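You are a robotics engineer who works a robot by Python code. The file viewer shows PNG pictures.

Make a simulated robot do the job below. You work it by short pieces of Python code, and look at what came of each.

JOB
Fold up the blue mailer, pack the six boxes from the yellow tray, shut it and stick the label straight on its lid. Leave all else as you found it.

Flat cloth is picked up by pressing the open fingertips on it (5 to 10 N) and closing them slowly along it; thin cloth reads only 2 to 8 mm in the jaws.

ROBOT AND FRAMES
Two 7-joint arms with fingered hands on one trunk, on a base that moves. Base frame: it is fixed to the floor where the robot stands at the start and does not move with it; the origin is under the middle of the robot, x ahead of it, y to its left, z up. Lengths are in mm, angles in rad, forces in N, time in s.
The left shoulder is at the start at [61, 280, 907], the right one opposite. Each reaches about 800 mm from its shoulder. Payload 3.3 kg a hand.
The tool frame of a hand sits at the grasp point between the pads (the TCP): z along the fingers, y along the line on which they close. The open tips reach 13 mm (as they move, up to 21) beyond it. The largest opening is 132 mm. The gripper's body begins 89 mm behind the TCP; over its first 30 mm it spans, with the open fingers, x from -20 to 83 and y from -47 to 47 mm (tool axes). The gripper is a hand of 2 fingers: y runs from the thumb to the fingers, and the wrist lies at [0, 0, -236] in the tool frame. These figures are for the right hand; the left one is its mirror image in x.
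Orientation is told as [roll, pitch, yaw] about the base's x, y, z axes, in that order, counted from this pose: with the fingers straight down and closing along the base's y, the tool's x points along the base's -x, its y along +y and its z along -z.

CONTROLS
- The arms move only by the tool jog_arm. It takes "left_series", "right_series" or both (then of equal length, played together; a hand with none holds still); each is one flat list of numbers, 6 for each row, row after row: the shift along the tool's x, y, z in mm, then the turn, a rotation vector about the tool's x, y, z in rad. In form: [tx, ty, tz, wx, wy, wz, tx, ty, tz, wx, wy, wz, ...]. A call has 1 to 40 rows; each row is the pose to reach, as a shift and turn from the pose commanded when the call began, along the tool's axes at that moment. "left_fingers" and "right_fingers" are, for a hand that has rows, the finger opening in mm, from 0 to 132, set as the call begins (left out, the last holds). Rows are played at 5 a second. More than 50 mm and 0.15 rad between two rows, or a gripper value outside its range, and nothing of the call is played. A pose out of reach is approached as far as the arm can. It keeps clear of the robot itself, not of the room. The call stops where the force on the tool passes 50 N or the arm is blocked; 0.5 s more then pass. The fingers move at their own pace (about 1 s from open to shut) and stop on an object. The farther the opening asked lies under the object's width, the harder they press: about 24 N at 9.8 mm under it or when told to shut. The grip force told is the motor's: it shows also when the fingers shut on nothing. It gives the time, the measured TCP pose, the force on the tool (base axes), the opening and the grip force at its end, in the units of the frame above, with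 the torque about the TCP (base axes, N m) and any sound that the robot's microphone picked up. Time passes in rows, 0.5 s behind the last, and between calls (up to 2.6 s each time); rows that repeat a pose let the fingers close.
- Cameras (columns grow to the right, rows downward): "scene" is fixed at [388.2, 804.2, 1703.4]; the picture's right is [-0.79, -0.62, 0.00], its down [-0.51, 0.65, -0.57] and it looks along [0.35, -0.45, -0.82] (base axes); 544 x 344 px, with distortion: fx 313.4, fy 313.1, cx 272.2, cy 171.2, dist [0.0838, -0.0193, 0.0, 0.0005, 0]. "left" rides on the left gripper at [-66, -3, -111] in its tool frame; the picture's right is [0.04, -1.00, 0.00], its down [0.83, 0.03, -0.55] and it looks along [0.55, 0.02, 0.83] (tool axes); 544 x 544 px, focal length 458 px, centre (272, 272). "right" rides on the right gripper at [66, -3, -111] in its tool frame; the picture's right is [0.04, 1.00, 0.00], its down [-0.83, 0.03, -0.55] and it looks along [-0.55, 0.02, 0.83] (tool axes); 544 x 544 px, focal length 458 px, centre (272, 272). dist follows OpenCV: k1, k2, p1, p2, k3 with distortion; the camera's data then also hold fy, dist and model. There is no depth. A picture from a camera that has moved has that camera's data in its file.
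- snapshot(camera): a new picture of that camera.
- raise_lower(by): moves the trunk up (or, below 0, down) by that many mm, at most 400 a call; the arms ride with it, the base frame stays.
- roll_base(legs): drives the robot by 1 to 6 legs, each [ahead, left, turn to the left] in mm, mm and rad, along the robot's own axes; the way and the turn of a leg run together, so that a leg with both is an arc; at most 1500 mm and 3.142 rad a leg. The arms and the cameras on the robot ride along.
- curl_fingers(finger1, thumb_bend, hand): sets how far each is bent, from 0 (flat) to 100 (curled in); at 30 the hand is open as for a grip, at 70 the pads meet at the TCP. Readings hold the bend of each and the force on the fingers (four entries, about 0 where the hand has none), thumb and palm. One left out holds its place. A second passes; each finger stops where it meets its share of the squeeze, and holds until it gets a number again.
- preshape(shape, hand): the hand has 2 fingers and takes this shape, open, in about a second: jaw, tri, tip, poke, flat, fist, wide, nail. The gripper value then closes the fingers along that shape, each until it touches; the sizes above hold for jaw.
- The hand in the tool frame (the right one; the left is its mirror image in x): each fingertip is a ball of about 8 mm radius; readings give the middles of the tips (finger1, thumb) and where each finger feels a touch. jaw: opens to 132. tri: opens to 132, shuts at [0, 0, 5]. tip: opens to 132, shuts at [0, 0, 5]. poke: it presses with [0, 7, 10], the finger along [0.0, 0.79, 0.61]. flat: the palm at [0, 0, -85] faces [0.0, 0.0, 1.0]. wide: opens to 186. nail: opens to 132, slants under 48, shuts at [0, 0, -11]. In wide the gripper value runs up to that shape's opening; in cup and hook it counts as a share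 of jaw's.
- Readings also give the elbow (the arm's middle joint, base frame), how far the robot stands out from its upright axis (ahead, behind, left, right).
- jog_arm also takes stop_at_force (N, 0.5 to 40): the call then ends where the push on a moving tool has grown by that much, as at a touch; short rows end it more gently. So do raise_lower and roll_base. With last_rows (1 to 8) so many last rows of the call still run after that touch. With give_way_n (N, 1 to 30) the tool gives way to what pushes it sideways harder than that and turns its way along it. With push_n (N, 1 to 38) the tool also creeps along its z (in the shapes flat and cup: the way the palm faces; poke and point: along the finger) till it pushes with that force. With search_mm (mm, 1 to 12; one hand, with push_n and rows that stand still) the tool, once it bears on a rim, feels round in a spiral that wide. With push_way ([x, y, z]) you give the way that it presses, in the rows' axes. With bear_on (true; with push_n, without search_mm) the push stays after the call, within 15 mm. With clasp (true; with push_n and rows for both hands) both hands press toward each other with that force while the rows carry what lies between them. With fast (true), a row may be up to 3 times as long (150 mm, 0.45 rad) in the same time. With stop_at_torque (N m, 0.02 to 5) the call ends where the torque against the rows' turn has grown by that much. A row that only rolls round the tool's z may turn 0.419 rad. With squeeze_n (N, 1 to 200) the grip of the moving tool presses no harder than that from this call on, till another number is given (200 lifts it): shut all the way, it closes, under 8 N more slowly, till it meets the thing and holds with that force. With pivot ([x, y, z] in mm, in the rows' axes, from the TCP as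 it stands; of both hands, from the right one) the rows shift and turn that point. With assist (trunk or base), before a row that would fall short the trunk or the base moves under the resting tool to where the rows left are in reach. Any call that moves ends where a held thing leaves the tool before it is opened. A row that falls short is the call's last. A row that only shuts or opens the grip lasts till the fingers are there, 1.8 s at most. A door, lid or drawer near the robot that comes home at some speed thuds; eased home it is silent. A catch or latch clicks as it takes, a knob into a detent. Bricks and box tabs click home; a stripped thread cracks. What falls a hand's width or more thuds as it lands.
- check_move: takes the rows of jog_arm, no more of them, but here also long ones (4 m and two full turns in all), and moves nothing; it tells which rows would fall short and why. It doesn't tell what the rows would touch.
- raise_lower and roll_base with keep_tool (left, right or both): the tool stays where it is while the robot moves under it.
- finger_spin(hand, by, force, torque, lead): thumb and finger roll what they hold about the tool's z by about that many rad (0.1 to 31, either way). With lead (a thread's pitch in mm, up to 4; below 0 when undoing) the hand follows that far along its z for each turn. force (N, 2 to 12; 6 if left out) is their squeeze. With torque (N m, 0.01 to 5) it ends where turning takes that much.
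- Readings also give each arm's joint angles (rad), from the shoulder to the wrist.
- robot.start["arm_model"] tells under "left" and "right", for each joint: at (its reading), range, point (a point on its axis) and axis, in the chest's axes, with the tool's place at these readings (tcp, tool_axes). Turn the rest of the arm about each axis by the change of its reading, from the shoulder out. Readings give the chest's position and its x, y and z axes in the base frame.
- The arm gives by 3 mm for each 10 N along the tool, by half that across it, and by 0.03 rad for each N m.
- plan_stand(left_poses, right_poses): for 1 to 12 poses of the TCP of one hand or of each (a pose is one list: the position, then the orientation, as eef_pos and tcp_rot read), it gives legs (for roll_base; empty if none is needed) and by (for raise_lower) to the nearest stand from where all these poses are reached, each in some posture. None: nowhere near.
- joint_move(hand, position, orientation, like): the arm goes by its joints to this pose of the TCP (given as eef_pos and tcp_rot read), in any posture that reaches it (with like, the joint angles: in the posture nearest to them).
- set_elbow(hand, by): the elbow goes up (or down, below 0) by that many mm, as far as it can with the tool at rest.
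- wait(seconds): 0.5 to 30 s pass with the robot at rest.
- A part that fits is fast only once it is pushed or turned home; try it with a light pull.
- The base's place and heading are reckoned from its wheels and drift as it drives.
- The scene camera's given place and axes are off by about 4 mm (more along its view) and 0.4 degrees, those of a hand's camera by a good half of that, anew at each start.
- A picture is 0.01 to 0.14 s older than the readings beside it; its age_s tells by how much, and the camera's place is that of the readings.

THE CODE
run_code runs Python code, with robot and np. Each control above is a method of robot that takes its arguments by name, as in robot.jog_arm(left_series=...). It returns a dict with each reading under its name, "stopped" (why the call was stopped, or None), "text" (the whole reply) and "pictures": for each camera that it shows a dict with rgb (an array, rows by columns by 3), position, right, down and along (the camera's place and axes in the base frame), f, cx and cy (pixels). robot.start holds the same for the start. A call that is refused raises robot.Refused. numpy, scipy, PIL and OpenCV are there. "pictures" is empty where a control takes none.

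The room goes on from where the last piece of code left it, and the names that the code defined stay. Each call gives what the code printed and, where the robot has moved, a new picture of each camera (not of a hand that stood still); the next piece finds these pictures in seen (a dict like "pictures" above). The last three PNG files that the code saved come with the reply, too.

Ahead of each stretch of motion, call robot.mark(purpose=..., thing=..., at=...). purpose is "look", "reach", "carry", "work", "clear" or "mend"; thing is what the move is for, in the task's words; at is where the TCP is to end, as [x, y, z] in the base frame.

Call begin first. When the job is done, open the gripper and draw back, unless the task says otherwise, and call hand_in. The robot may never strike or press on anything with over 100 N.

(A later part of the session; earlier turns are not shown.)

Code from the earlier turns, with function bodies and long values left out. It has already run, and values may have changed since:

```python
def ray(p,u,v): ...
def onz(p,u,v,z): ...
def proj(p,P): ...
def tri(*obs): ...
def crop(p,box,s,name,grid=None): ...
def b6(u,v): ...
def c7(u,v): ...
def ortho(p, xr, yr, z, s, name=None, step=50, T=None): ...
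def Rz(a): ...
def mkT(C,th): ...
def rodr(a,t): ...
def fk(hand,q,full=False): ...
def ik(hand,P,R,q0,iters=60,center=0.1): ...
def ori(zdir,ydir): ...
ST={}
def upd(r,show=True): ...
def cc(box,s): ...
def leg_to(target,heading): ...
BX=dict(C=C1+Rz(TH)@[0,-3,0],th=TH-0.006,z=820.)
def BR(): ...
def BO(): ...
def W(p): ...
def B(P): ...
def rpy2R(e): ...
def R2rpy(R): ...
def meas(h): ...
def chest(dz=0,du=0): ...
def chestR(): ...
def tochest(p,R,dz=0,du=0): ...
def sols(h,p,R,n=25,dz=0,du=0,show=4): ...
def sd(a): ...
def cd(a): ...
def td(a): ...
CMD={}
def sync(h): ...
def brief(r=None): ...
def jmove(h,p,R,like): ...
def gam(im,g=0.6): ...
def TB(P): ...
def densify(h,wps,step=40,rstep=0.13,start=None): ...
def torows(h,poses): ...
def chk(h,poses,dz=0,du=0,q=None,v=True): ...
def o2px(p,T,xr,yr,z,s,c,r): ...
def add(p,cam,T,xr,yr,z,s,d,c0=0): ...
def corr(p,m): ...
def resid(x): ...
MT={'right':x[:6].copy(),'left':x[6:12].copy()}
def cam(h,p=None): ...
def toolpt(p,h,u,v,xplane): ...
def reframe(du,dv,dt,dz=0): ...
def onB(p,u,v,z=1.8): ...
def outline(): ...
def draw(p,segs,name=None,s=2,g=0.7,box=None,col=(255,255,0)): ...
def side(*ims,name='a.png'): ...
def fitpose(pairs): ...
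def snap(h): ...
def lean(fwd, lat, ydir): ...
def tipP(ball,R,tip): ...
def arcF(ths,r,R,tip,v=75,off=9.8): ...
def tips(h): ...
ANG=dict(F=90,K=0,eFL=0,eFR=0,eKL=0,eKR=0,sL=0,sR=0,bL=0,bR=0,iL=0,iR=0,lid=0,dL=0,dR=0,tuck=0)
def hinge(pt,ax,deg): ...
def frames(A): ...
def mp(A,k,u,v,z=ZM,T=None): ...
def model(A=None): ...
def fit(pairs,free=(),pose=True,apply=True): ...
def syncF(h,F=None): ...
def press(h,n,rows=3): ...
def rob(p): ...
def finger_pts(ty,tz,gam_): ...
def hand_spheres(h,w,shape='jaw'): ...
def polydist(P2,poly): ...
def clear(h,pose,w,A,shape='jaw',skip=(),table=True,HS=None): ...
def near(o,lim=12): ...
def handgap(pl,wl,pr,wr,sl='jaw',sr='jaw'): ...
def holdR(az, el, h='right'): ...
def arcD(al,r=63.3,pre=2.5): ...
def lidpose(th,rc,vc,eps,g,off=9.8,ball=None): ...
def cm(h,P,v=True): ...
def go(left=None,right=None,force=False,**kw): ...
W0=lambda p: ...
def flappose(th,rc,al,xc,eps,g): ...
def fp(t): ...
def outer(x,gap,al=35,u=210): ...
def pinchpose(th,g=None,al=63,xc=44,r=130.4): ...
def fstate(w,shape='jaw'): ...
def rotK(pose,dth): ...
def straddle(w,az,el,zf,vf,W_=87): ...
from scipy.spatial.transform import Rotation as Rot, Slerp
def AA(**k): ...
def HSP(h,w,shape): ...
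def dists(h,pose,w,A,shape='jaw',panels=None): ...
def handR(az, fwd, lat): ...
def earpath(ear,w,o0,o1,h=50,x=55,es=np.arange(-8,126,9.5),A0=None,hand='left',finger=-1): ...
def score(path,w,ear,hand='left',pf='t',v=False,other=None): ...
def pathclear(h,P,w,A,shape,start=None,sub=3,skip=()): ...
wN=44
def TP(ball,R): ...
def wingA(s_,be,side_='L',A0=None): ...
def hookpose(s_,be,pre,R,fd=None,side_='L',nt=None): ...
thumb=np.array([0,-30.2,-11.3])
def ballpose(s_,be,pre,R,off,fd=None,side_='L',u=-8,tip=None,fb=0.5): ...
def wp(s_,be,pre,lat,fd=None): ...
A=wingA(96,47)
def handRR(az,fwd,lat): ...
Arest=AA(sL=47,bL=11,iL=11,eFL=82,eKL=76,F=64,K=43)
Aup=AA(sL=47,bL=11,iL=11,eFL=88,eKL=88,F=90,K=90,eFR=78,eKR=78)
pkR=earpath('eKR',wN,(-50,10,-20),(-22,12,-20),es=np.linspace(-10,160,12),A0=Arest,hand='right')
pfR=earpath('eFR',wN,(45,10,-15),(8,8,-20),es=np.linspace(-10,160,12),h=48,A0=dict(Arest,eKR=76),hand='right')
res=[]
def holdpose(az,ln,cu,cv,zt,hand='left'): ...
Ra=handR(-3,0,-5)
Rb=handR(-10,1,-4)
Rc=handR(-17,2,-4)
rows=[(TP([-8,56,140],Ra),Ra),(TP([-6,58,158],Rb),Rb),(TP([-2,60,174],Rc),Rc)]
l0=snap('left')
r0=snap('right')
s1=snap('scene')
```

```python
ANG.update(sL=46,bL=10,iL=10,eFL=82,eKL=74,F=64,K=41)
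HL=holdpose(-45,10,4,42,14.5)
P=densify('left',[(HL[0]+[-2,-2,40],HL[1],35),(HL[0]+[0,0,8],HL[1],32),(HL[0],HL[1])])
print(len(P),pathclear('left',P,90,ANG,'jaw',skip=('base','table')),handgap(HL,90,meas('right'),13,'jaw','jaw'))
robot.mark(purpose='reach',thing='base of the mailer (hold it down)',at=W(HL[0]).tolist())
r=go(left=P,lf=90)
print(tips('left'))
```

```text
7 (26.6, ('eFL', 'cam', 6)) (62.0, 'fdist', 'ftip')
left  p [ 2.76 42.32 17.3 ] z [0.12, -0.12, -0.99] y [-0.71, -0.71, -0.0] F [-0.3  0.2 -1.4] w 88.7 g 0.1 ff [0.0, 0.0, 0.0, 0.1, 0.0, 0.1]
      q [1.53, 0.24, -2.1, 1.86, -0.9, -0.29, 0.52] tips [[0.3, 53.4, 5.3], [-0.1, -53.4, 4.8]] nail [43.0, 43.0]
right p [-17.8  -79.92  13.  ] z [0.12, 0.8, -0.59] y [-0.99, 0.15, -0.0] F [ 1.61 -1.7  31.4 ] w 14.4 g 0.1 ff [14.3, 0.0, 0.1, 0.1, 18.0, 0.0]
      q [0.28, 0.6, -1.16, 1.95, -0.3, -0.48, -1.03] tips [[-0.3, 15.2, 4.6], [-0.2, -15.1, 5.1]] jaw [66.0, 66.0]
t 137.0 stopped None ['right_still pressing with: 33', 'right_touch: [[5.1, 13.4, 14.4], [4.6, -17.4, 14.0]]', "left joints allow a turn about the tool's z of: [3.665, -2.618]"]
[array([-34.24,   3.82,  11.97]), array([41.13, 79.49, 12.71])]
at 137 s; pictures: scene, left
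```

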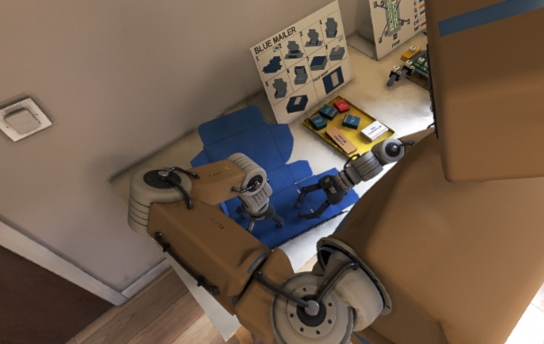

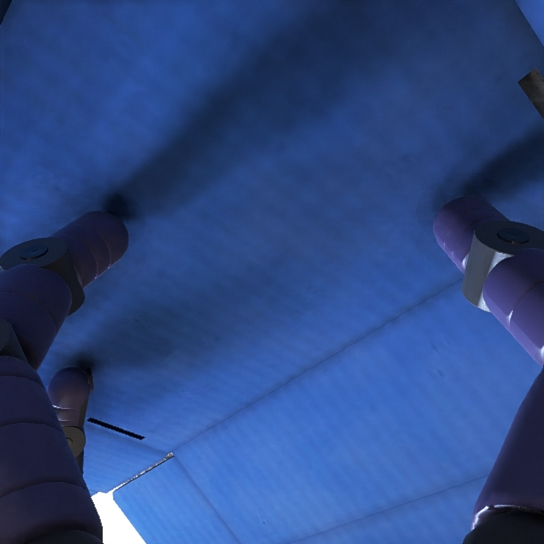

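```python
robot.mark(purpose='work',thing='base of the mailer (hold it down)',at=W(HL[0]-[0,0,4]).tolist())
r=press('left',33)
print(tips('left'))
def earpath(ear,w,o0,o1,h=50,x=55,es=None,A0=None,hand='left',finger=-1,shape='nail',off=9.2):
    A0=A0 or ANG
    su=1 if ear[1]=='K' else -1; sv=1 if ear[2]=='L' else -1
    tip=np.array([0,finger*(w/2+8.3),-11. if shape=='nail' else 5.]); out=[]
    for e in es:
        t=max(0,(e-es[0])/(es[-1]-es[0])); o=np.array(o0)*(1-t)+np.array(o1)*t
        R=handR(*o) if hand=='left' else handRR(*o)
        A=dict(A0); A[ear]=e
        b=mp(A,ear,su*(76.7+h),sv*(117+x),z=-off)
        A[ear]=max(e,0)
        out.append(((b-R@tip,R),A))
    return out
def score(path,w,ear,hand='left',pf='t',shape='nail'):
    m=1e9; who=None; me=1e9
    for pose,A in path:
        d,n=dists(hand,pose,w,A,shape)
        push=(n==pf+'tip')|(n==pf+'dist')
        for k,x in d.items():
            if k==ear:
                me=min(me,x[(n==pf+'dist')].min()); x=np.where(push,99,x+6)
            if x.min()<m: m=x.min(); who=(k,str(n[x.argmin()]),round(A[ear]))
    return round(float(m),1),who,round(float(me),1)
for w in (24,34,44):
  for o0 in ((-50,10,-20),(-55,5,-28),(-50,5,-35),(-60,0,-30)):
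    p=earpath('eKR',w,o0,(-22,12,-25),es=np.linspace(-10,160,9),hand='right',shape='jaw')
    print('K',w,o0,score(p,w,'eKR','right',shape='jaw'),handgap(meas('left'),90,p[-1][0],w,'jaw','jaw'))
  for o0,o1 in (((45,10,-15),(8,8,-20)),((45,10,-25),(0,5,-30))):
    p=earpath('eFR',w,o0,o1,es=np.linspace(-10,160,9),hand='right',shape='jaw',h=48,A0=AA(eKR=76))
    print('F',w,o0,score(p,w,'eFR','right',shape='jaw'),handgap(meas('left'),90,p[-1][0],w,'jaw','jaw'))
```

```text
[array([-32.13,   4.  ,  11.1 ]), array([41.42, 78.81, 11.  ])]
K 24 (-50, 10, -20) (2.0, ('eKR', 'ftip', 0), -1.1) (56.9, 'lamp', 'fprox')
K 24 (-55, 5, -28) (6.9, ('eKR', 'ftip', 0), 0.2) (56.9, 'lamp', 'fprox')
K 24 (-50, 5, -35) (8.9, ('eKR', 'ftip', 0), 0.7) (56.9, 'lamp', 'fprox')
K 24 (-60, 0, -30) (9.2, ('eKR', 'ftip', 0), 0.6) (56.9, 'lamp', 'fprox')
F 24 (45, 10, -15) (8.9, ('eFR', 'ftip', 0), 2.0) (27.3, 'fprox', 'fdist')
F 24 (45, 10, -25) (11.3, ('eFR', 'ftip', 0), 2.5) (34.8, 'fprox', 'ftip')
K 34 (-50, 10, -20) (5.9, ('eKR', 'tmid', 11), -1.9) (49.2, 'lamp', 'fprox')
K 34 (-55, 5, -28) (8.0, ('eKR', 'tmid', 11), -0.2) (49.2, 'lamp', 'fprox')
K 34 (-50, 5, -35) (8.8, ('eKR', 'tmid', 11), 0.3) (49.2, 'lamp', 'fprox')
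K 34 (-60, 0, -30) (9.3, ('eKR', 'tmid', 11), 0.2) (49.2, 'lamp', 'fprox')
F 34 (45, 10, -15) (12.4, ('eFR', 'tmid', 160), 2.0) (21.2, 'fprox', 'ftip')
F 34 (45, 10, -25) (13.9, ('eFR', 'tmid', 11), 2.4) (30.4, 'fprox', 'ftip')
K 44 (-50, 10, -20) (5.0, ('eKR', 'tmid', 11), -2.8) (42.0, 'lamp', 'fprox')
K 44 (-55, 5, -28) (7.0, ('eKR', 'tmid', 11), -0.9) (42.0, 'lamp', 'fprox')
K 44 (-50, 5, -35) (7.8, ('eKR', 'tmid', 11), -0.1) (42.0, 'lamp', 'fprox')
K 44 (-60, 0, -30) (8.3, ('eKR', 'tmid', 11), -0.2) (42.0, 'lamp', 'fprox')
F 44 (45, 10, -15) (12.3, ('eFR', 'tmid', 11), 1.7) (15.6, 'fprox', 'ftip')
F 44 (45, 10, -25) (13.1, ('eFR', 'tmid', 11), 2.0) (27.8, 'fprox', 'ftip')
at 138 s; pictures: scene
```

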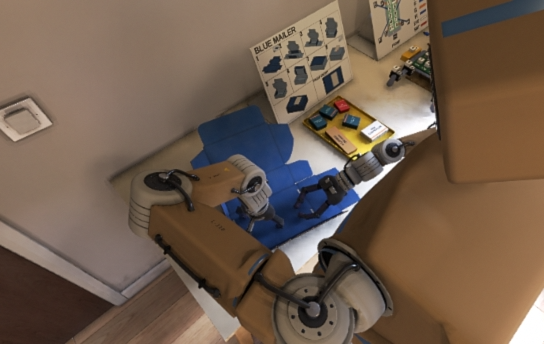

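```python
print(ST['left_force'],ST['left_finger forces'],ST['left_touch'])
wJ=34
pkR=earpath('eKR',wJ,(-55,5,-32),(-22,12,-25),es=np.linspace(-10,160,12),hand='right',shape='jaw',off=10.2)
pfR=earpath('eFR',wJ,(45,8,-22),(5,5,-25),es=np.linspace(-10,160,12),hand='right',shape='jaw',h=48,A0=AA(eKR=76),off=10.2)
relK=earpath('eKR',wJ,(-22,12,-25),(-10,10,-22),es=np.array([160,133,106,80,58]),h=52,hand='right',shape='jaw',off=10.2)
syncF('right'); print(CMD['right'][0])
p0,R0_=pkR[0][0]; print(p0)
c0,Rc0=CMD['right']
def Rmix(Ra,Rb,t): return Slerp([0,1],Rot.from_matrix([Ra,Rb]))(t).as_matrix()
appK=densify('right',[(c0+[0,-6,24],Rc0,25),(np.array([30,-160,48]),Rmix(Rc0,R0_,0.6),45),(p0+[-16,-42,14],R0_,40),(p0+[0,-34,4],R0_,25),(p0+[0,-16,0],R0_,25),(p0,R0_,25)],rstep=0.145)
print(len(appK),pathclear('right',appK[1:],wJ,ANG,'jaw',start=appK[0]))
for q in appK: print(q[0],near(clear('right',q,wJ,ANG,'jaw'),14))
pe=relK[-1][0][0]; pF,RF=pfR[0][0]
toF=densify('right',[(pe+[-18,-14,26],handRR(-4,10,-22),35),(np.array([-50,-168,96]),handRR(26,8,-22),45),(pF+[-3,-32,38],handRR(42,8,-22),40),(pF+[-4,-20,8],RF,35),(pF,RF,25)],start=relK[-1][0],rstep=0.145)
print(pathclear('right',toF,wJ,AA(eKR=76),'jaw',start=relK[-1][0]))
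allP=appK+[q for q,_ in pkR[1:]]+[q for q,_ in relK[1:]]+toF+[q for q,_ in pfR[1:]]
chk('right',allP)
print(cm('right',allP[:36]))
print(cm('right',[q for q in allP[::2]]))
```

```text
[-0.9, 4.2, 30.2] [17.5, 0.0, 0.0, 0.0, 13.1, 0.0] [[-5.2, 54.4, 13.4], [-4.9, -59.4, 11.9]]
[-20.34 -78.51   6.9 ]
[ 105.67 -160.26   27.82]
9 (7.9, ('eKR', 'ttip', 4))
[-20.34 -84.51  30.9 ] {}
[  -3.56 -109.67   36.6 ] {}
[  13.22 -134.84   42.3 ] {}
[  30. -160.   48.] {}
[  59.84 -181.13   44.91] {'eKR': (13.6, 'ttip')}
[  89.67 -202.26   41.82] {'eKR': (13.1, 'ttip')}
[ 105.67 -194.26   31.82] {'eKR': (10.4, 'ftip')}
[ 105.67 -176.26   27.82] {'eKR': (7.3, 'ftip'), 'table': (10.2, 'ttip')}
[ 105.67 -160.26   27.82] {'eKR': (7.3, 'ftip'), 'table': (10.2, 'ttip')}
(10.3, ('eFR', 'ftip', 8))
right rows 45 min margin (np.float64(0.0), 29) bad [(30, np.float64(8.6), np.float64(0.03)), (31, np.float64(18.3), np.float64(0.06)), (32, np.float64(10.8), np.float64(0.06)), (33, np.float64(12.0), np.float64(0.04)), (34, np.float64(7.4), np.float64(0.03)), (35, np.float64(2.2), np.float64(0.01))] end q [1.35, -0.04, -1.82, 2.04, -1.14, -0.65, 2.25]
check right : right hand would fall short: row 30, 31, 32, 33, 34, 35, 36 (row 30: joint 4, 7 at its end (1 is at the shoulder); short by 7.0 mm and 0.035 rad; the last pose is in reach with the trunk moved by 50.0 mm; with assist the robot looks for a place from which the rows are in reach)
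False
check right : right hand would fall short: row 16, 17, 18 (row 16: joint 4, 7 at its end (1 is at the shoulder); short by 26.0 mm and 0.14 rad; another posture of the arm reaches the last pose; with assist the robot looks for a place from which the rows are in reach)
False
at 138 s; pictures: scene
```

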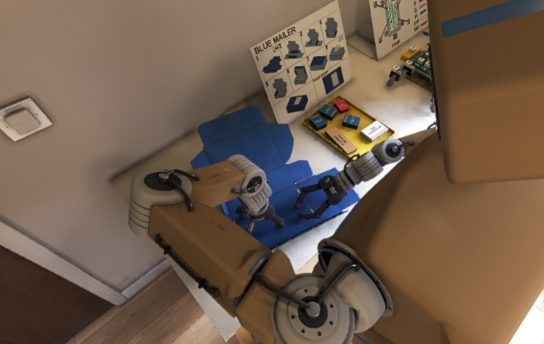

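```python
import io,contextlib
rngR=np.array(robot.start['arm_model']['right']['range'])
print(rngR)
def ikpath(h,P,q=None,dz=0,du=0):
    q=np.array(ST[h+'_joint angles']) if q is None else np.array(q); rng=np.array(robot.start['arm_model'][h]['range'])
    mm=9; err=0; Q=[]
    for p,R in P:
        pc,Rc=tochest(p,R,dz,du)
        o=ik(h,pc,Rc,q,30,0.05); q=np.array(o[0]); Q.append(q)
        err=max(err,o[1]); mm=min(mm,np.minimum(q-rng[:,0],rng[:,1]-q).min())
    return round(float(mm),2),round(float(err),1),Q
pre=appK+[q for q,_ in pkR[1:]]+[q for q,_ in relK[1:]]
m,e,Q=ikpath('right',pre); print(m,e,Q[-1]); qK=Q[-1]
for fing,az0,az1 in ((-1,45,5),(-1,35,5),(-1,28,0),(1,-135,-170),(1,-125,-150),(1,-115,-135)):
  for fwd in (-20,-8,5):
    for lat in (-10,-25,-40):
        p=earpath('eFR',wJ,(az0,fwd,lat),(az1,fwd*0.5,-25),es=np.linspace(-10,160,9),hand='right',shape='jaw',h=48,A0=AA(eKR=76),off=10.2,finger=fing)
        sc=score(p,wJ,'eFR','right',pf='t' if fing<0 else 'f',shape='jaw')
        if sc[0]<4: continue
        P=densify('right',[(p[0][0][0]+[0,-30,40],p[0][0][1])]+[q for q,_ in p],start=pre[-1],rstep=0.15,step=50)
        m,e,Q=ikpath('right',P,qK)
        print(fing,az0,fwd,lat,sc,m,e,len(P),np.round(Q[-9],2),handgap(meas('left'),90,p[-1][0],wJ,'jaw','jaw'))
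```

```text
[[-1.15  2.97]
 [-0.4   2.57]
 [-2.57  2.57]
 [ 0.03  2.51]
 [-1.47  1.47]
 [-2.01  2.01]
 [-3.    3.  ]]
0.35 0.0 [ 1.37  0.43 -1.69  1.96 -1.07 -0.47  1.41]
-1 45 -20 -10 (5.5, ('eFR', 'ftip', 0), -0.2) 0.23 0.0 17 [ 1.29  0.23 -1.8   1.95 -1.12 -0.11  2.66] (20.8, 'fprox', 'ftip')
-1 45 -20 -25 (8.5, ('eFR', 'tmid', 11), 1.2) 0.22 0.0 18 [ 1.1   0.51 -1.67  2.11 -0.99 -0.27  2.44] (20.8, 'fprox', 'ftip')
-1 45 -20 -40 (10.8, ('eFR', 'tmid', 11), 2.1) 0.17 0.0 18 [ 0.8   0.76 -1.5   2.17 -0.76 -0.3   2.1 ] (20.8, 'fprox', 'ftip')
-1 45 -8 -10 (9.6, ('eFR', 'tmid', 11), 1.4) 0.0 4.9 17 [ 1.27  0.15 -1.78  2.11 -1.28 -0.38  2.93] (22.3, 'fprox', 'ftip')
-1 45 -8 -25 (11.2, ('eFR', 'tmid', 11), 2.1) 0.04 0.0 17 [ 1.14  0.45 -1.77  2.28 -1.   -0.59  2.63] (22.3, 'fprox', 'ftip')
-1 45 -8 -40 (13.2, ('eFR', 'tmid', 11), 2.9) 0.03 0.0 18 [ 0.71  0.79 -1.51  2.31 -0.66 -0.58  2.03] (22.3, 'fprox', 'ftip')
-1 45 5 -10 (12.5, ('eFR', 'tmid', 11), 2.4) 0.0 32.9 16 [ 1.16  0.1  -1.75  2.14 -1.47 -0.61  3.  ] (23.9, 'fprox', 'ftip')
-1 45 5 -25 (13.9, ('eFR', 'tmid', 11), 3.0) 0.0 14.2 17 [ 0.98  0.29 -1.67  2.38 -1.47 -0.93  3.  ] (23.9, 'fprox', 'ftip')
-1 45 5 -40 (14.6, ('eFR', 'tmid', 160), 3.5) 0.0 32.2 18 [ 0.86  0.77 -1.95  2.4  -0.12 -0.88  1.74] (23.9, 'fprox', 'ftip')
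-1 35 -20 -25 (7.7, ('eFR', 'tmid', 11), 1.0) 0.21 0.0 17 [ 1.11  0.5  -1.69  2.12 -0.98 -0.28  2.31] (20.8, 'fprox', 'ftip')
-1 35 -20 -40 (10.2, ('eFR', 'tmid', 11), 2.0) 0.16 0.0 17 [ 0.82  0.76 -1.52  2.18 -0.76 -0.31  1.98] (20.8, 'fprox', 'ftip')
-1 35 -8 -10 (4.8, ('F', 'ftip', 0), 1.1) 0.07 0.0 16 [ 1.37  0.1  -1.9   2.12 -1.14 -0.35  2.8 ] (22.3, 'fprox', 'ftip')
-1 35 -8 -25 (10.3, ('eFR', 'tmid', 11), 1.9) 0.04 0.0 16 [ 1.15  0.43 -1.78  2.28 -1.   -0.6   2.49] (22.3, 'fprox', 'ftip')
-1 35 -8 -40 (12.5, ('eFR', 'tmid', 11), 2.7) 0.02 0.0 17 [ 0.73  0.78 -1.52  2.31 -0.66 -0.6   1.89] (22.3, 'fprox', 'ftip')
-1 35 5 -10 (6.6, ('F', 'ftip', 0), 2.1) 0.0 23.6 15 [ 1.24 -0.01 -1.83  2.17 -1.47 -0.59  3.  ] (23.9, 'fprox', 'ftip')
-1 35 5 -25 (12.8, ('eFR', 'tmid', 11), 2.7) 0.0 14.4 15 [ 1.57 -0.05 -2.34  2.39 -0.69 -0.92  2.96] (23.9, 'fprox', 'ftip')
-1 35 5 -40 (14.6, ('eFR', 'tmid', 11), 3.4) 0.0 39.8 16 [ 0.88  0.75 -1.98  2.41 -0.09 -0.91  1.56] (23.9, 'fprox', 'ftip')
-1 28 -20 -25 (5.2, ('F', 'ftip', 0), 0.8) 0.2 0.0 16 [ 1.12  0.49 -1.69  2.13 -0.98 -0.28  2.22] (23.6, 'fprox', 'ftip')
-1 28 -20 -40 (9.6, ('eFR', 'tmid', 11), 1.9) 0.15 0.0 17 [ 0.82  0.75 -1.52  2.19 -0.76 -0.32  1.88] (23.6, 'fprox', 'ftip')
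-1 28 -8 -25 (7.5, ('F', 'ftip', 0), 1.6) 0.03 0.0 15 [ 1.16  0.42 -1.79  2.28 -1.   -0.6   2.39] (25.2, 'fprox', 'ftip')
-1 28 -8 -40 (11.7, ('eFR', 'tmid', 11), 2.5) 0.01 0.0 16 [ 0.73  0.78 -1.53  2.32 -0.66 -0.61  1.78] (25.2, 'fprox', 'ftip')
-1 28 5 -25 (7.9, ('F', 'ftip', 0), 2.4) 0.0 14.8 15 [ 1.58 -0.08 -2.34  2.39 -0.7  -0.92  2.87] (26.7, 'fprox', 'ftip')
-1 28 5 -40 (13.6, ('eFR', 'tmid', 11), 3.1) 0.0 43.9 16 [ 0.87  0.74 -1.97  2.41 -0.1  -0.92  1.42] (26.7, 'fprox', 'ftip')
1 -135 -20 -10 (5.5, ('eFR', 'ttip', 0), -0.2) 0.35 0.0 24 [ 1.33  0.22 -1.86  1.96 -1.05 -0.09 -0.47] (18.8, 'fprox', 'tdist')
1 -135 -20 -25 (8.5, ('eFR', 'fmid', 11), 1.2) 0.22 0.0 23 [ 1.11  0.51 -1.69  2.11 -0.98 -0.27 -0.7 ] (18.8, 'fprox', 'tdist')
1 -135 -20 -40 (10.8, ('eFR', 'fmid', 11), 2.1) 0.17 0.0 23 [ 0.78  0.76 -1.47  2.17 -0.79 -0.31 -1.04] (18.8, 'fprox', 'tdist')
1 -135 -8 -10 (9.7, ('eFR', 'fmid', 11), 1.4) 0.19 0.0 24 [ 1.41  0.1  -1.94  2.13 -1.09 -0.34 -0.18] (20.2, 'fprox', 'ttip')
1 -135 -8 -25 (11.3, ('eFR', 'fmid', 11), 2.1) 0.04 0.0 23 [ 1.14  0.45 -1.77  2.27 -1.   -0.59 -0.51] (20.2, 'fprox', 'ttip')
1 -135 -8 -40 (13.3, ('eFR', 'fmid', 11), 2.9) 0.03 0.0 23 [ 0.67  0.79 -1.45  2.3  -0.7  -0.59 -1.11] (20.2, 'fprox', 'ttip')
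1 -135 5 -10 (12.6, ('eFR', 'fmid', 11), 2.4) 0.06 0.0 24 [ 1.52 -0.18 -2.08  2.23 -1.19 -0.54  0.25] (21.7, 'fprox', 'ttip')
1 -135 5 -25 (13.5, ('eFR', 'fmid', 160), 3.0) 0.0 14.0 23 [ 1.57 -0.02 -2.35  2.39 -0.66 -0.92 -0.04] (21.7, 'fprox', 'ttip')
1 -135 5 -40 (13.5, ('eFR', 'fmid', 160), 3.1) 0.0 30.4 23 [ 0.85  0.77 -1.94  2.4  -0.13 -0.88 -1.4 ] (21.7, 'fprox', 'ttip')
1 -125 -20 -10 (7.6, ('eFR', 'fmid', 11), 0.3) 0.36 0.0 23 [ 1.33  0.23 -1.86  1.96 -1.05 -0.09 -0.32] (19.2, 'fprox', 'tdist')
1 -125 -20 -25 (9.3, ('eFR', 'fmid', 11), 1.3) 0.22 0.0 22 [ 1.1   0.52 -1.69  2.11 -0.97 -0.27 -0.56] (19.2, 'fprox', 'tdist')
1 -125 -20 -40 (11.3, ('eFR', 'fmid', 11), 2.2) 0.18 0.0 22 [ 0.78  0.77 -1.47  2.16 -0.78 -0.3  -0.92] (19.2, 'fprox', 'tdist')
1 -125 -8 -10 (10.5, ('eFR', 'fmid', 11), 1.6) 0.18 0.0 22 [ 1.41  0.12 -1.94  2.13 -1.09 -0.34 -0.03] (20.3, 'fprox', 'ttip')
1 -125 -8 -25 (10.8, ('eFR', 'fmid', 160), 2.3) 0.05 0.0 22 [ 1.13  0.47 -1.77  2.27 -1.   -0.59 -0.37] (20.3, 'fprox', 'ttip')
1 -125 -8 -40 (10.8, ('eFR', 'fmid', 160), 2.3) 0.04 0.0 22 [ 0.67  0.8  -1.46  2.3  -0.69 -0.57 -0.98] (20.3, 'fprox', 'ttip')
1 -125 5 -10 (9.3, ('eFR', 'fmid', 160), 1.9) 0.06 0.0 23 [ 1.52 -0.16 -2.08  2.24 -1.18 -0.54  0.41] (21.6, 'fprox', 'ttip')
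1 -125 5 -25 (9.3, ('eFR', 'fmid', 160), 1.9) 0.0 13.9 22 [ 1.56  0.01 -2.35  2.39 -0.64 -0.92  0.08] (21.6, 'fprox', 'ttip')
1 -125 5 -40 (9.3, ('eFR', 'fmid', 160), 1.9) 0.0 23.1 22 [ 0.84  0.79 -1.92  2.39 -0.13 -0.87 -1.24] (21.6, 'fprox', 'ttip')
1 -115 -20 -10 (8.0, ('eFR', 'fmid', 11), 0.5) 0.36 0.0 22 [ 1.33  0.25 -1.86  1.96 -1.05 -0.09 -0.16] (26.5, 'fprox', 'ttip')
1 -115 -20 -25 (9.6, ('eFR', 'fmid', 11), 1.4) 0.23 0.0 21 [ 1.1   0.53 -1.69  2.1  -0.97 -0.26 -0.43] (26.5, 'fprox', 'ttip')
1 -115 -20 -40 (10.1, ('eFR', 'fmid', 160), 2.1) 0.19 0.0 21 [ 0.78  0.77 -1.48  2.16 -0.77 -0.29 -0.8 ] (26.5, 'fprox', 'ttip')
1 -115 -8 -10 (8.4, ('eFR', 'fmid', 160), 1.6) 0.18 0.0 21 [ 1.4   0.14 -1.94  2.13 -1.09 -0.34  0.13] (27.8, 'fprox', 'ttip')
1 -115 -8 -25 (8.4, ('eFR', 'fmid', 160), 1.6) 0.05 0.0 21 [ 1.12  0.49 -1.76  2.27 -0.99 -0.58 -0.24] (27.8, 'fprox', 'ttip')
1 -115 -8 -40 (8.4, ('eFR', 'fmid', 160), 1.6) 0.05 0.0 21 [ 0.67  0.81 -1.46  2.29 -0.67 -0.56 -0.86] (27.8, 'fprox', 'ttip')
1 -115 5 -10 (6.6, ('eFR', 'fmid', 160), 1.0) 0.05 0.0 21 [ 1.51 -0.14 -2.09  2.25 -1.18 -0.55  0.58] (29.2, 'fprox', 'ttip')
1 -115 5 -25 (6.6, ('eFR', 'fmid', 160), 1.0) 0.0 14.0 21 [ 1.54  0.05 -2.35  2.39 -0.64 -0.92  0.21] (29.2, 'fprox', 'ttip')
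1 -115 5 -40 (6.6, ('eFR', 'fmid', 160), 1.0) 0.0 20.2 21 [ 0.83  0.8  -1.92  2.39 -0.13 -0.85 -1.1 ] (29.2, 'fprox', 'ttip')
at 138 s; pictures: none, as the robot has not moved
```

```python
robot.mark(purpose='reach',thing='right back ear of the mailer',at=W(appK[-1][0]).tolist())
r=go(right=appK[:6],rf=wJ)
r0=snap('right'); s1=snap('scene')
draw(r0,model(),'a.png',s=2)
draw(s1,model(),'s.png',s=5,box=(200,90,400,260))
```

```text
left  p [ 2.98 41.55 15.7 ] z [0.12, -0.13, -0.98] y [-0.71, -0.7, 0.01] F [-4.81  3.8  33.2 ] w 89.9 g 0.0 ff [20.2, 0.1, 0.1, 0.0, 13.1, 0.0]
      q [1.52, 0.25, -2.1, 1.85, -0.9, -0.28, 0.5] tips [[0.2, 53.1, 4.5], [-0.6, -52.8, 4.0]] nail [43.0, 43.0]
right p [  89.07 -205.3    34.8 ] z [0.06, 0.51, -0.86] y [-0.86, 0.46, 0.21] F [ 0.69 -0.57  0.1 ] w 34.8 g 0.1 ff [0.0, 0.0, 0.0, 0.0, 0.0, 0.0]
      q [0.73, 0.76, -1.03, 1.91, -1.1, -0.4, -0.05] tips [[-0.5, 25.7, 5.1], [0.3, -26.1, 5.0]] jaw [59.0, 60.0]
t 140.4 stopped None ['left_still pressing with: 33', 'left_touch: [[-4.7, 55.9, 14.3], [-5.0, -59.5, 13.3]]', "right joints allow a turn about the tool's z of: [3.142, -2.967]"]
at 140 s; pictures: scene, right, a.png, s.png
```

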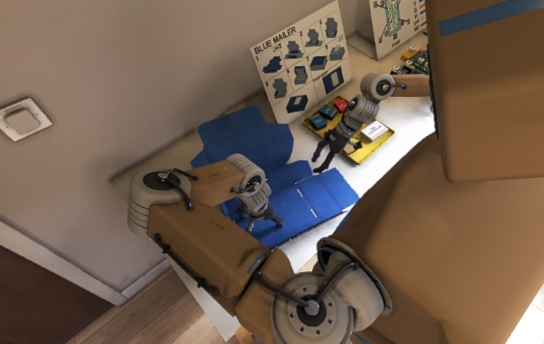

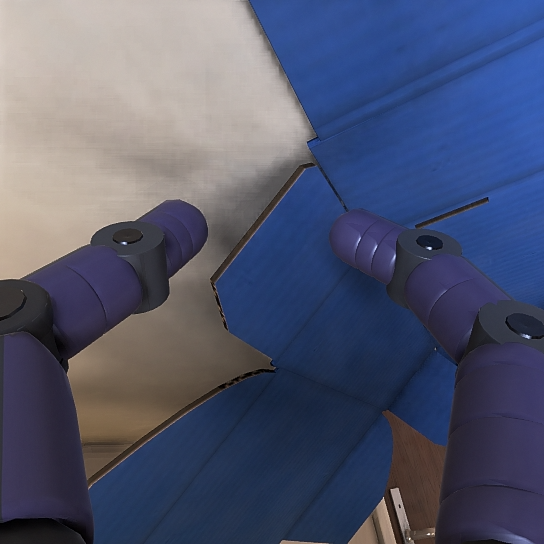

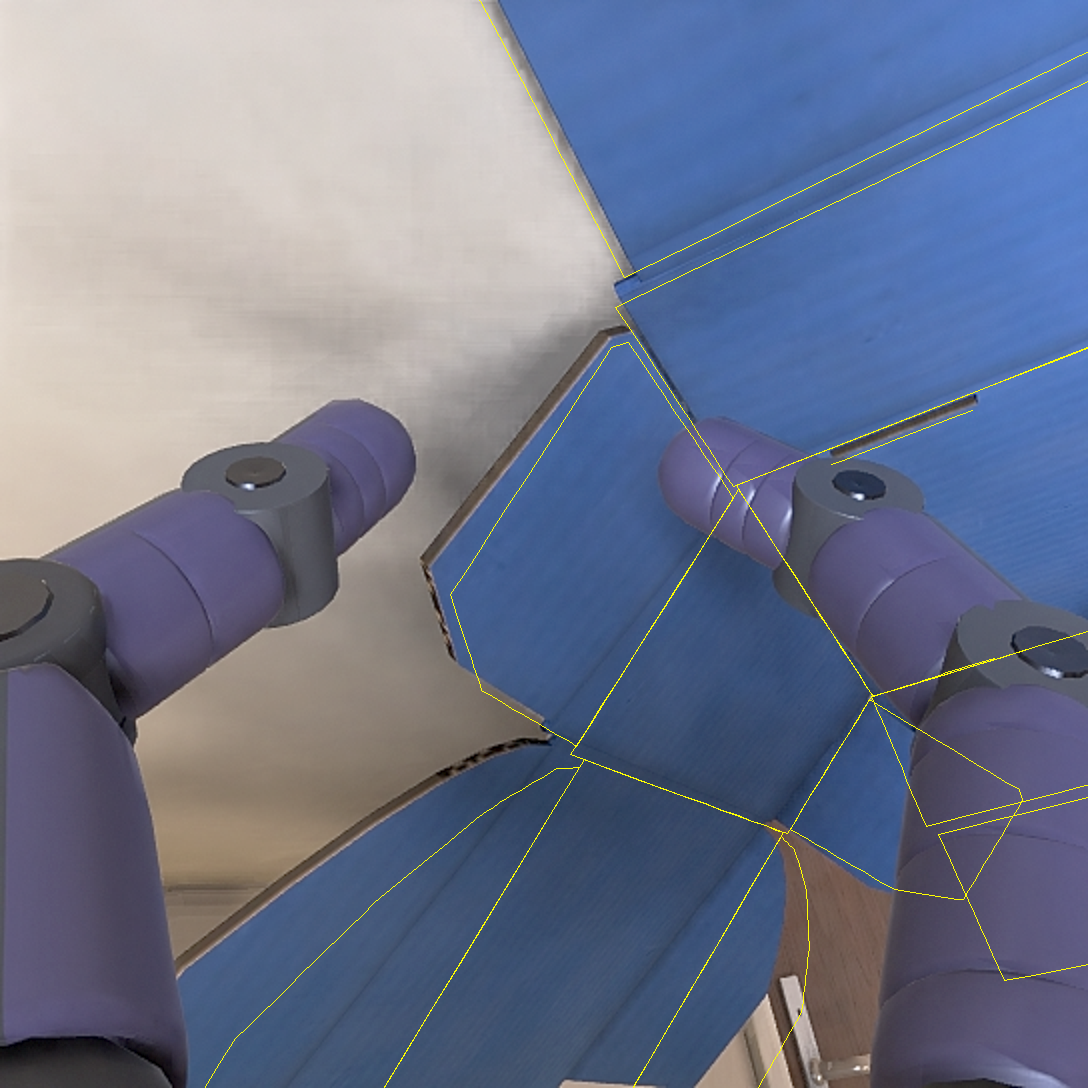

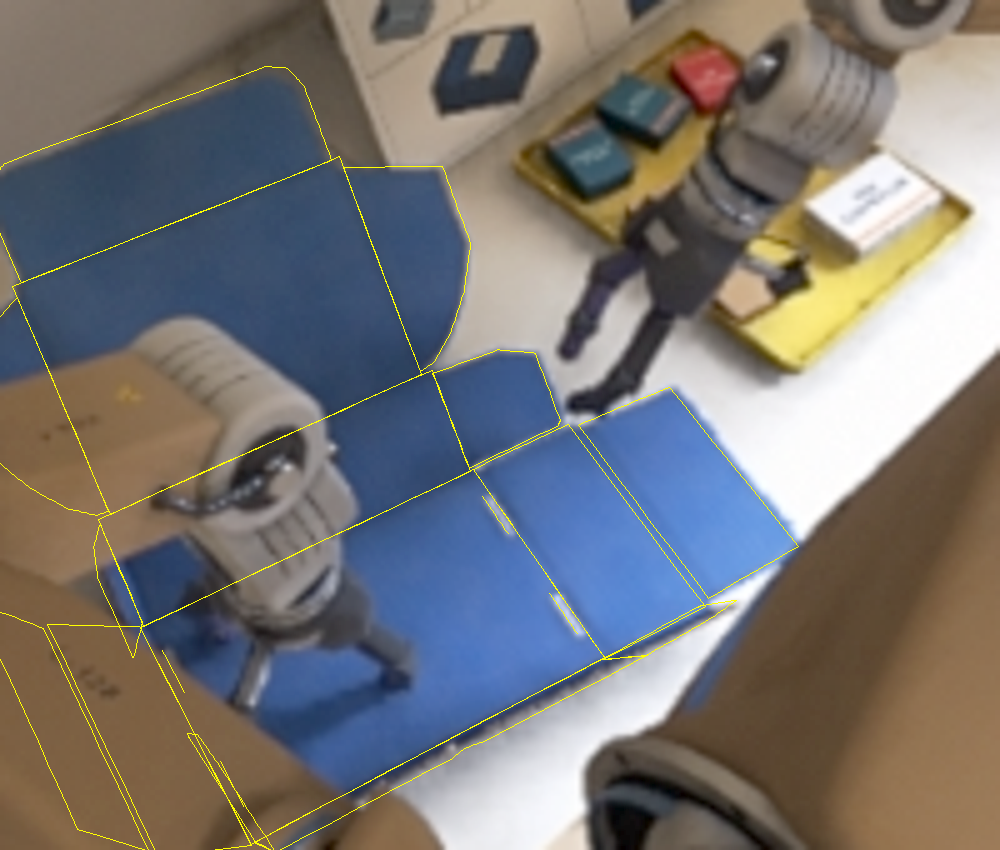

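```python
prs=[(r0,(308,142.5),('sR',77.3,-193.7)),(r0,(416,226),('base',55.7,-113.8)),(r0,(488,199.5),('base',24.5,-113.8)),(r0,(216,284),('eKR',130.9,-189.2)),(r0,(228,328.5),('eKR',143.3,-164.9)),(r0,(273,359),('eKR',146.5,-117)),(r0,(303,168),('eKR',82,-189.2)),(r0,(386,411),('lid',148.9,109.4)),(r0,(275,371),('lid',151,-109.4))]
BX0={k:(v.copy() if hasattr(v,'copy') else v) for k,v in BX.items()}
print(fit(prs,free=('K',),pose=True,apply=False))
print(MT)
cc(r0,(200,110,500,440),4) if False else None
```

```text
shift [-1.1 -3.1] turn deg -0.14 {'K': 34.6} res [0.5, 3.1, 0.6, 0.4, 0.1, -1.0, -4.0, -0.8, -1.5, 2.0, 2.8, 1.6, 2.1, -2.5, -2.1, -1.5, 1.8, 0.0]
None
{'right': array([-0.13,  2.16,  2.45, -0.  , -0.  , -0.  ]), 'left': array([-0.82,  3.02, -0.44, -0.  ,  0.  ,  0.  ]), 'scene': array([-2.3 , -1.06,  9.42, -0.  ,  0.01,  0.  ])}
at 140 s; pictures: none, as the robot has not moved
```

```python
l0=snap('left')
draw(l0,model(AA(K=36)),'a.png',s=2,g=0.6)
draw(r0,model(AA(K=36)),'b.png',s=2,g=0.6)
```

```text
at 140 s; pictures: a.png, b.png
```

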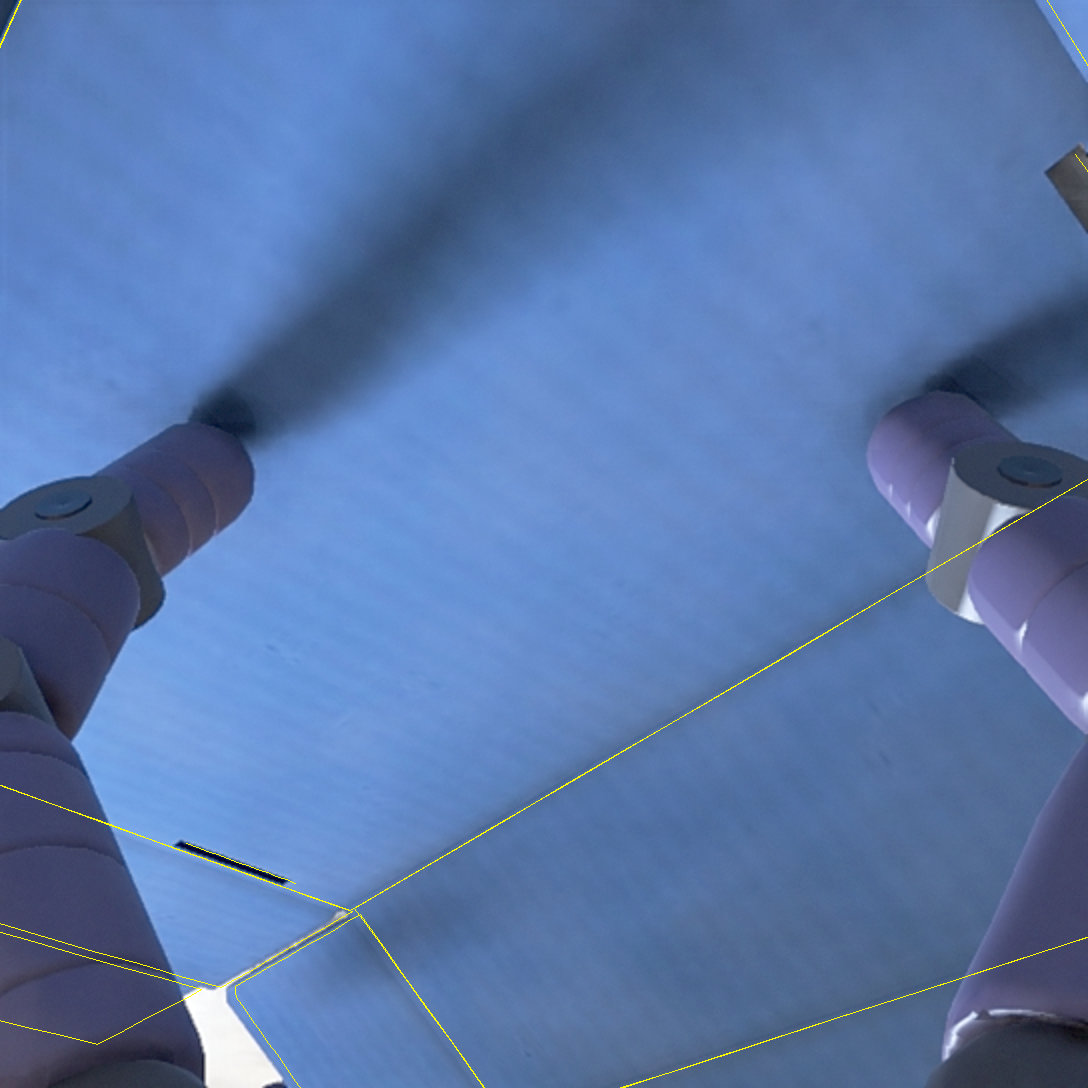

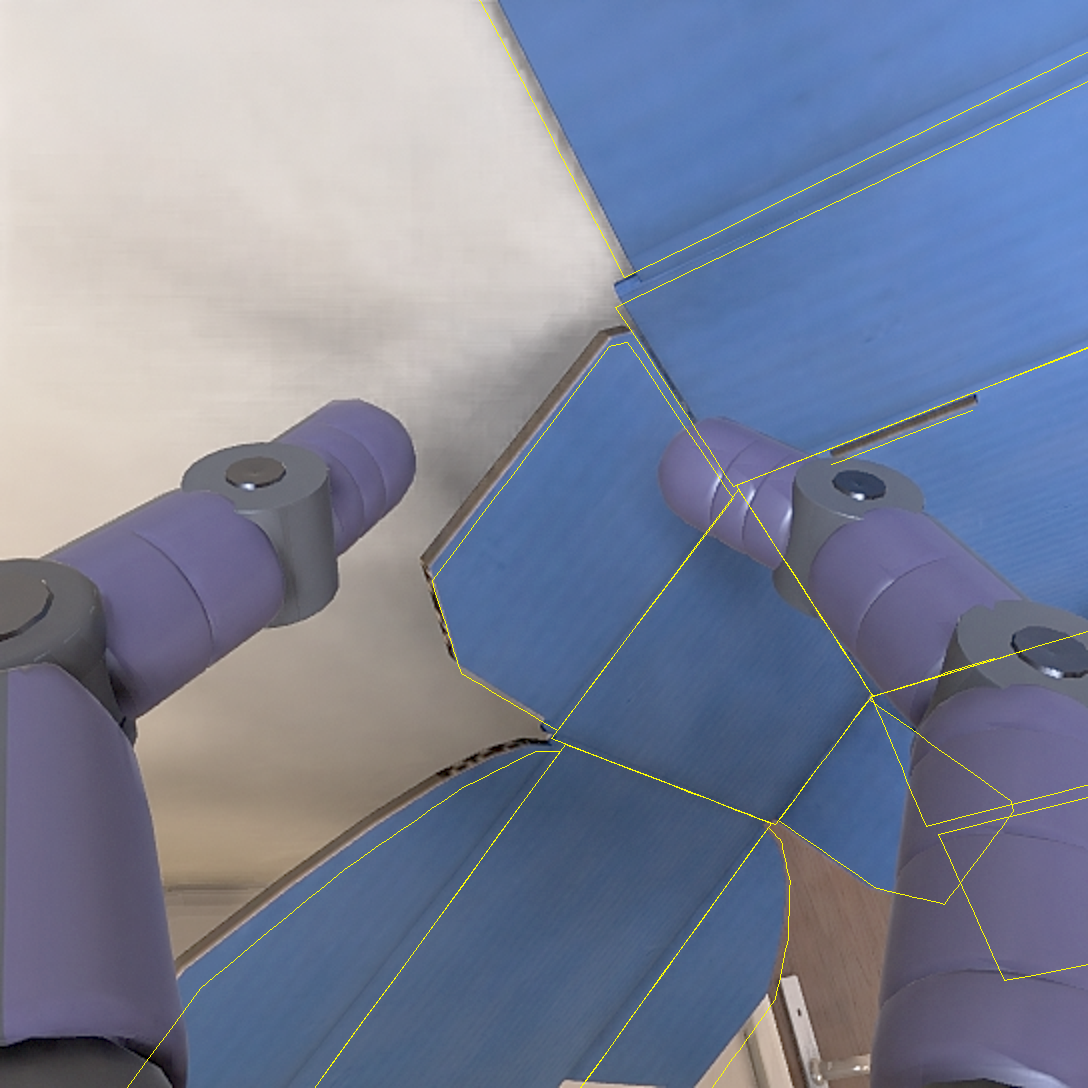

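```python
fit(prs,free=('K',),pose=True,apply=True); sync('right'); print(ANG['K'],BX)
ANG['K']=35.5
for o0 in ((-55,5,-32),(-55,0,-38),(-50,0,-42),(-60,-5,-35)):
    p=earpath('eKR',wJ,o0,(-22,12,-25),es=np.linspace(-4,158,12),hand='right',shape='jaw',off=10.2,h=52)
    print(o0,score(p,wJ,'eKR','right',shape='jaw'),near(clear('right',p[0][0],wJ,ANG,'jaw'),14))
```

```text
shift [-1.1 -3.1] turn deg -0.14 {'K': 34.6} res [0.5, 3.1, 0.6, 0.4, 0.1, -1.0, -4.0, -0.8, -1.5, 2.0, 2.8, 1.6, 2.1, -2.5, -2.1, -1.5, 1.8, 0.0]
34.566037498279094 {'C': array([643.63, 457.84,   0.  ]), 'th': np.float64(-0.41267579556802375), 'z': 821.7}
(-55, 5, -32) (9.4, ('eKR', 'tmid', 11), 0.6) {'eKR': (3.7, 'tdist'), 'table': (11.0, 'ttip')}
(-55, 0, -38) (11.0, ('table', 'ttip', 0), 1.3) {'eKR': (5.3, 'tdist'), 'table': (11.0, 'ttip')}
(-50, 0, -42) (11.0, ('table', 'ttip', 0), 1.7) {'eKR': (5.6, 'tdist'), 'table': (11.0, 'ttip')}
(-60, -5, -35) (11.0, ('table', 'ttip', 0), 1.4) {'eKR': (5.5, 'tdist'), 'table': (11.0, 'ttip')}
at 140 s; pictures: none, as the robot has not moved
```

```python
pkR=earpath('eKR',wJ,(-55,2,-36),(-22,12,-25),es=np.linspace(-5,158,12),hand='right',shape='jaw',off=10.2,h=52)
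p0,R0_=pkR[0][0]
appK=densify('right',[(p0+[-3,-36,2],R0_,25),(p0+[0,-17,0],R0_,25),(p0,R0_,25)])
pc=pathclear('right',appK,wJ,ANG,'jaw'); print(pc); assert pc[0]>3
r=go(right=appK,quiet=True); print(r['stopped'],ST['right_force'])
r0=snap('right')
robot.mark(purpose='work',thing='right back ear of the mailer',at=W(pkR[-1][0][0]).tolist())
if not r['stopped'] and np.linalg.norm(ST['right_force'])<2.5:
    r=go(right=densify('right',[q for q,_ in pkR[1:]],rstep=0.148))
r1=snap('right')
side(draw(r0,model(),None,s=1),draw(r1,model(pkR[-1][1]),None,s=1))
```

```text
(4.8, ('eKR', 'tdist', 2))
None [-0.2, 0.0, -0.7]
left  p [ 4.1  44.43 15.6 ] z [0.12, -0.13, -0.98] y [-0.71, -0.7, 0.01] F [-3.15  3.21 31.4 ] w 89.4 g 0.0 ff [18.6, 0.1, 0.0, 0.0, 13.6, 0.0]
      q [1.52, 0.25, -2.1, 1.85, -0.9, -0.28, 0.5] tips [[0.2, 53.1, 4.5], [-0.3, -53.8, 4.4]] nail [43.0, 43.0]
right p [ 88.57 -50.02  66.6 ] z [0.19, 0.41, -0.89] y [-0.46, 0.84, 0.29] F [-0.97 -0.53  0.1 ] w 35.1 g 0.0 ff [0.0, 0.1, 0.1, 0.0, 0.6, 0.0]
      q [1.1, 0.22, -1.37, 1.7, -1.22, -0.65, 1.0] tips [[-0.5, 25.7, 5.1], [0.4, -25.1, 3.8]] jaw [59.0, 60.0]
t 144.2 stopped None ['left_still pressing with: 33', 'left_touch: [[-5.3, 56.1, 14.0], [-4.8, -58.8, 13.2]]', 'right_touch: [-, [-4.7, -27.6, 13.5]]', "right joints allow a turn about the tool's z of: [2.094, -4.538]"]
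at 144 s; pictures: scene, right, a.png
```

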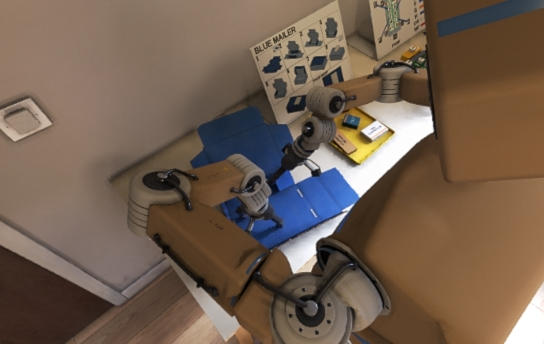

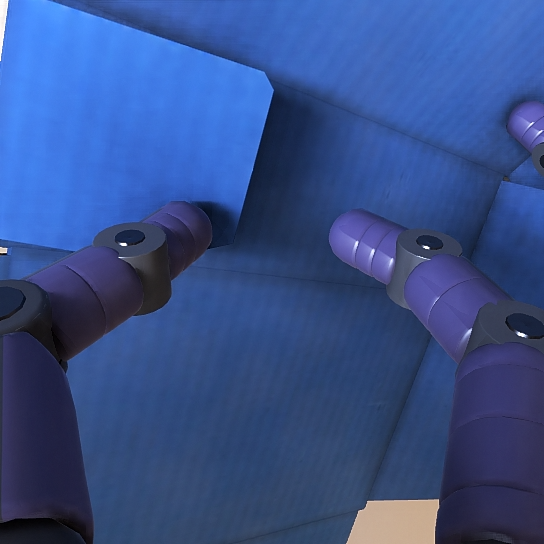

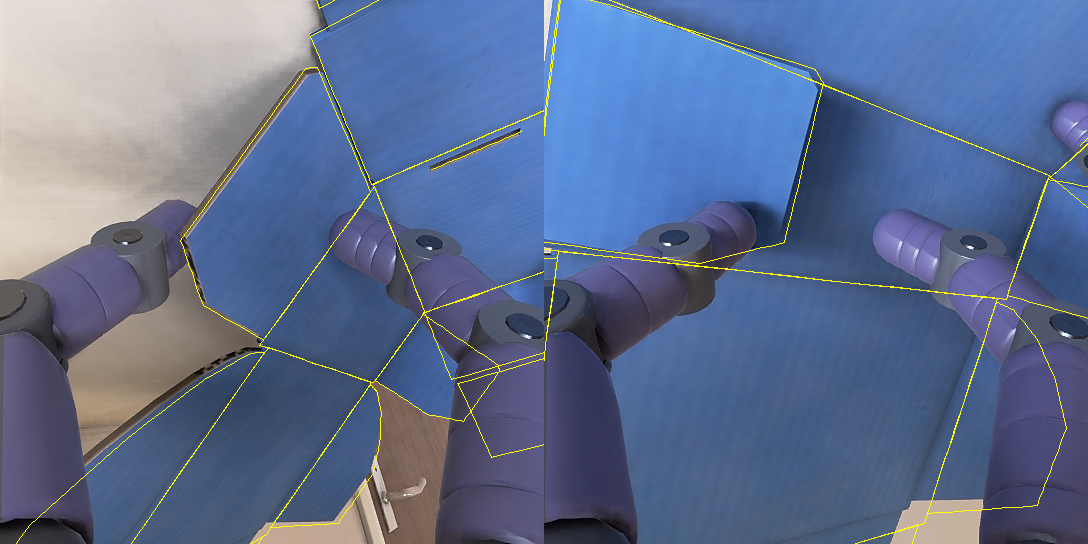

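```python
ANG.update(eKR=75,K=34)
relK=earpath('eKR',wJ,(-22,12,-25),(-10,6,-25),es=np.array([158,132,106,80,58]),h=53,hand='right',shape='jaw',off=10.2)
pfR=earpath('eFR',wJ,(35,-18,-28),(5,-6,-25),es=np.linspace(-9,160,12),hand='right',shape='jaw',h=48,off=10.2)
pe=relK[-1][0][0]; pF,RF=pfR[0][0]
toF=densify('right',[(pe+[-16,-18,24],handRR(-4,2,-25),35),(np.array([-40,-172,92]),handRR(24,-12,-27),45),(pF+[-3,-32,36],handRR(33,-17,-28),40),(pF+[-4,-20,8],RF,35),(pF,RF,25)],start=relK[-1][0],rstep=0.145)
pc=pathclear('right',toF,wJ,ANG,'jaw',start=relK[-1][0]); print(pc,score(pfR,wJ,'eFR','right',shape='jaw'))
for q in toF: print(q[0],near(clear('right',q,wJ,ANG,'jaw'),16))
PP=densify('right',[q for q,_ in relK[1:]]+toF,step=48,rstep=0.148)
print(cm('right',PP+densify('right',[q for q,_ in pfR[1:]],start=PP[-1],rstep=0.148)))
```

```text
(5.0, ('eFR', 'ftip', 9)) (7.3, ('eFR', 'tmid', 6), 0.9)
[  83.54 -144.12   90.74] {'eKR': (9.4, 'ftip')}
[  75.54 -153.12  102.74] {'eKR': (14.2, 'ftip')}
[  52.43 -156.9   100.59] {}
[  29.33 -160.67   98.44] {}
[   6.22 -164.45   96.3 ] {}
[ -16.89 -168.22   94.15] {}
[ -40. -172.   92.] {}
[ -70.3  -178.55   86.18] {}
[-100.59 -185.11   80.35] {}
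[-101.59 -173.11   52.35] {'eFR': (4.1, 'ftip')}
[ -97.59 -153.11   44.35] {'eFR': (4.6, 'ftip'), 'F': (11.4, 'ftip')}
check right : every row is in reach
True
at 144 s; pictures: scene
```

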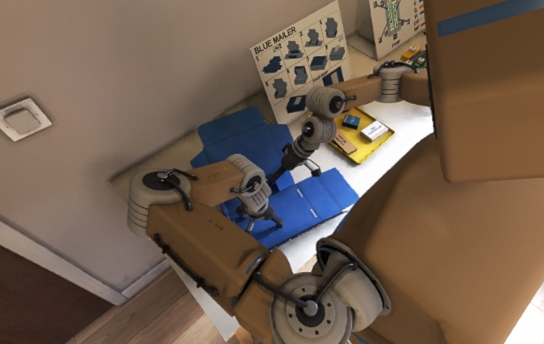

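```python
robot.mark(purpose='reach',thing='right front ear of the mailer',at=W(pF).tolist())
wJ=42
toF=densify('right',[(pe+[-16,-16,27],handRR(-4,2,-25),35),(np.array([-40,-172,96]),handRR(26,-12,-27),45),(np.array([-92,-180,88]),handRR(40,-19,-28),45)],start=relK[-1][0],rstep=0.145)
print(pathclear('right',toF,wJ,ANG,'jaw',start=relK[-1][0]))
r=go(right=densify('right',[q for q,_ in relK[1:]]+toF,step=48,rstep=0.148))
r0=snap('right'); s1=snap('scene')
draw(r0,model(),'a.png',s=2)
draw(s1,model(),'s.png',s=5,box=(200,90,400,260))
```

```text
(15.8, ('eKR', 'ftip', 0))
left  p [ 4.23 44.38 15.8 ] z [0.12, -0.13, -0.98] y [-0.71, -0.7, 0.01] F [-4.46  3.94 35.2 ] w 90.5 g 0.0 ff [20.9, 0.0, 0.0, 0.0, 14.7, 0.1]
      q [1.53, 0.25, -2.1, 1.85, -0.9, -0.28, 0.5] tips [[0.2, 53.1, 4.5], [-0.4, -53.9, 4.5]] nail [43.0, 43.0]
right p [ -91.91 -180.35   86.7 ] z [-0.3, 0.44, -0.85] y [0.69, 0.71, 0.13] F [-0.38 -0.38  0.  ] w 34.1 g 0.2 ff [0.0, 0.0, 0.1, 0.0, 0.1, 0.1]
      q [1.07, 0.67, -1.46, 2.35, -1.15, -0.25, 2.48] tips [[-0.5, 25.7, 5.1], [-0.6, -26.0, 5.3]] jaw [59.0, 60.0]
t 147.3 stopped None ['left_still pressing with: 33', 'left_touch: [[-4.5, 56.4, 14.7], [-5.0, -59.0, 12.3]]', "right joints allow a turn about the tool's z of: [0.524, -5.411]"]
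at 147 s; pictures: scene, right, a.png, s.png
```

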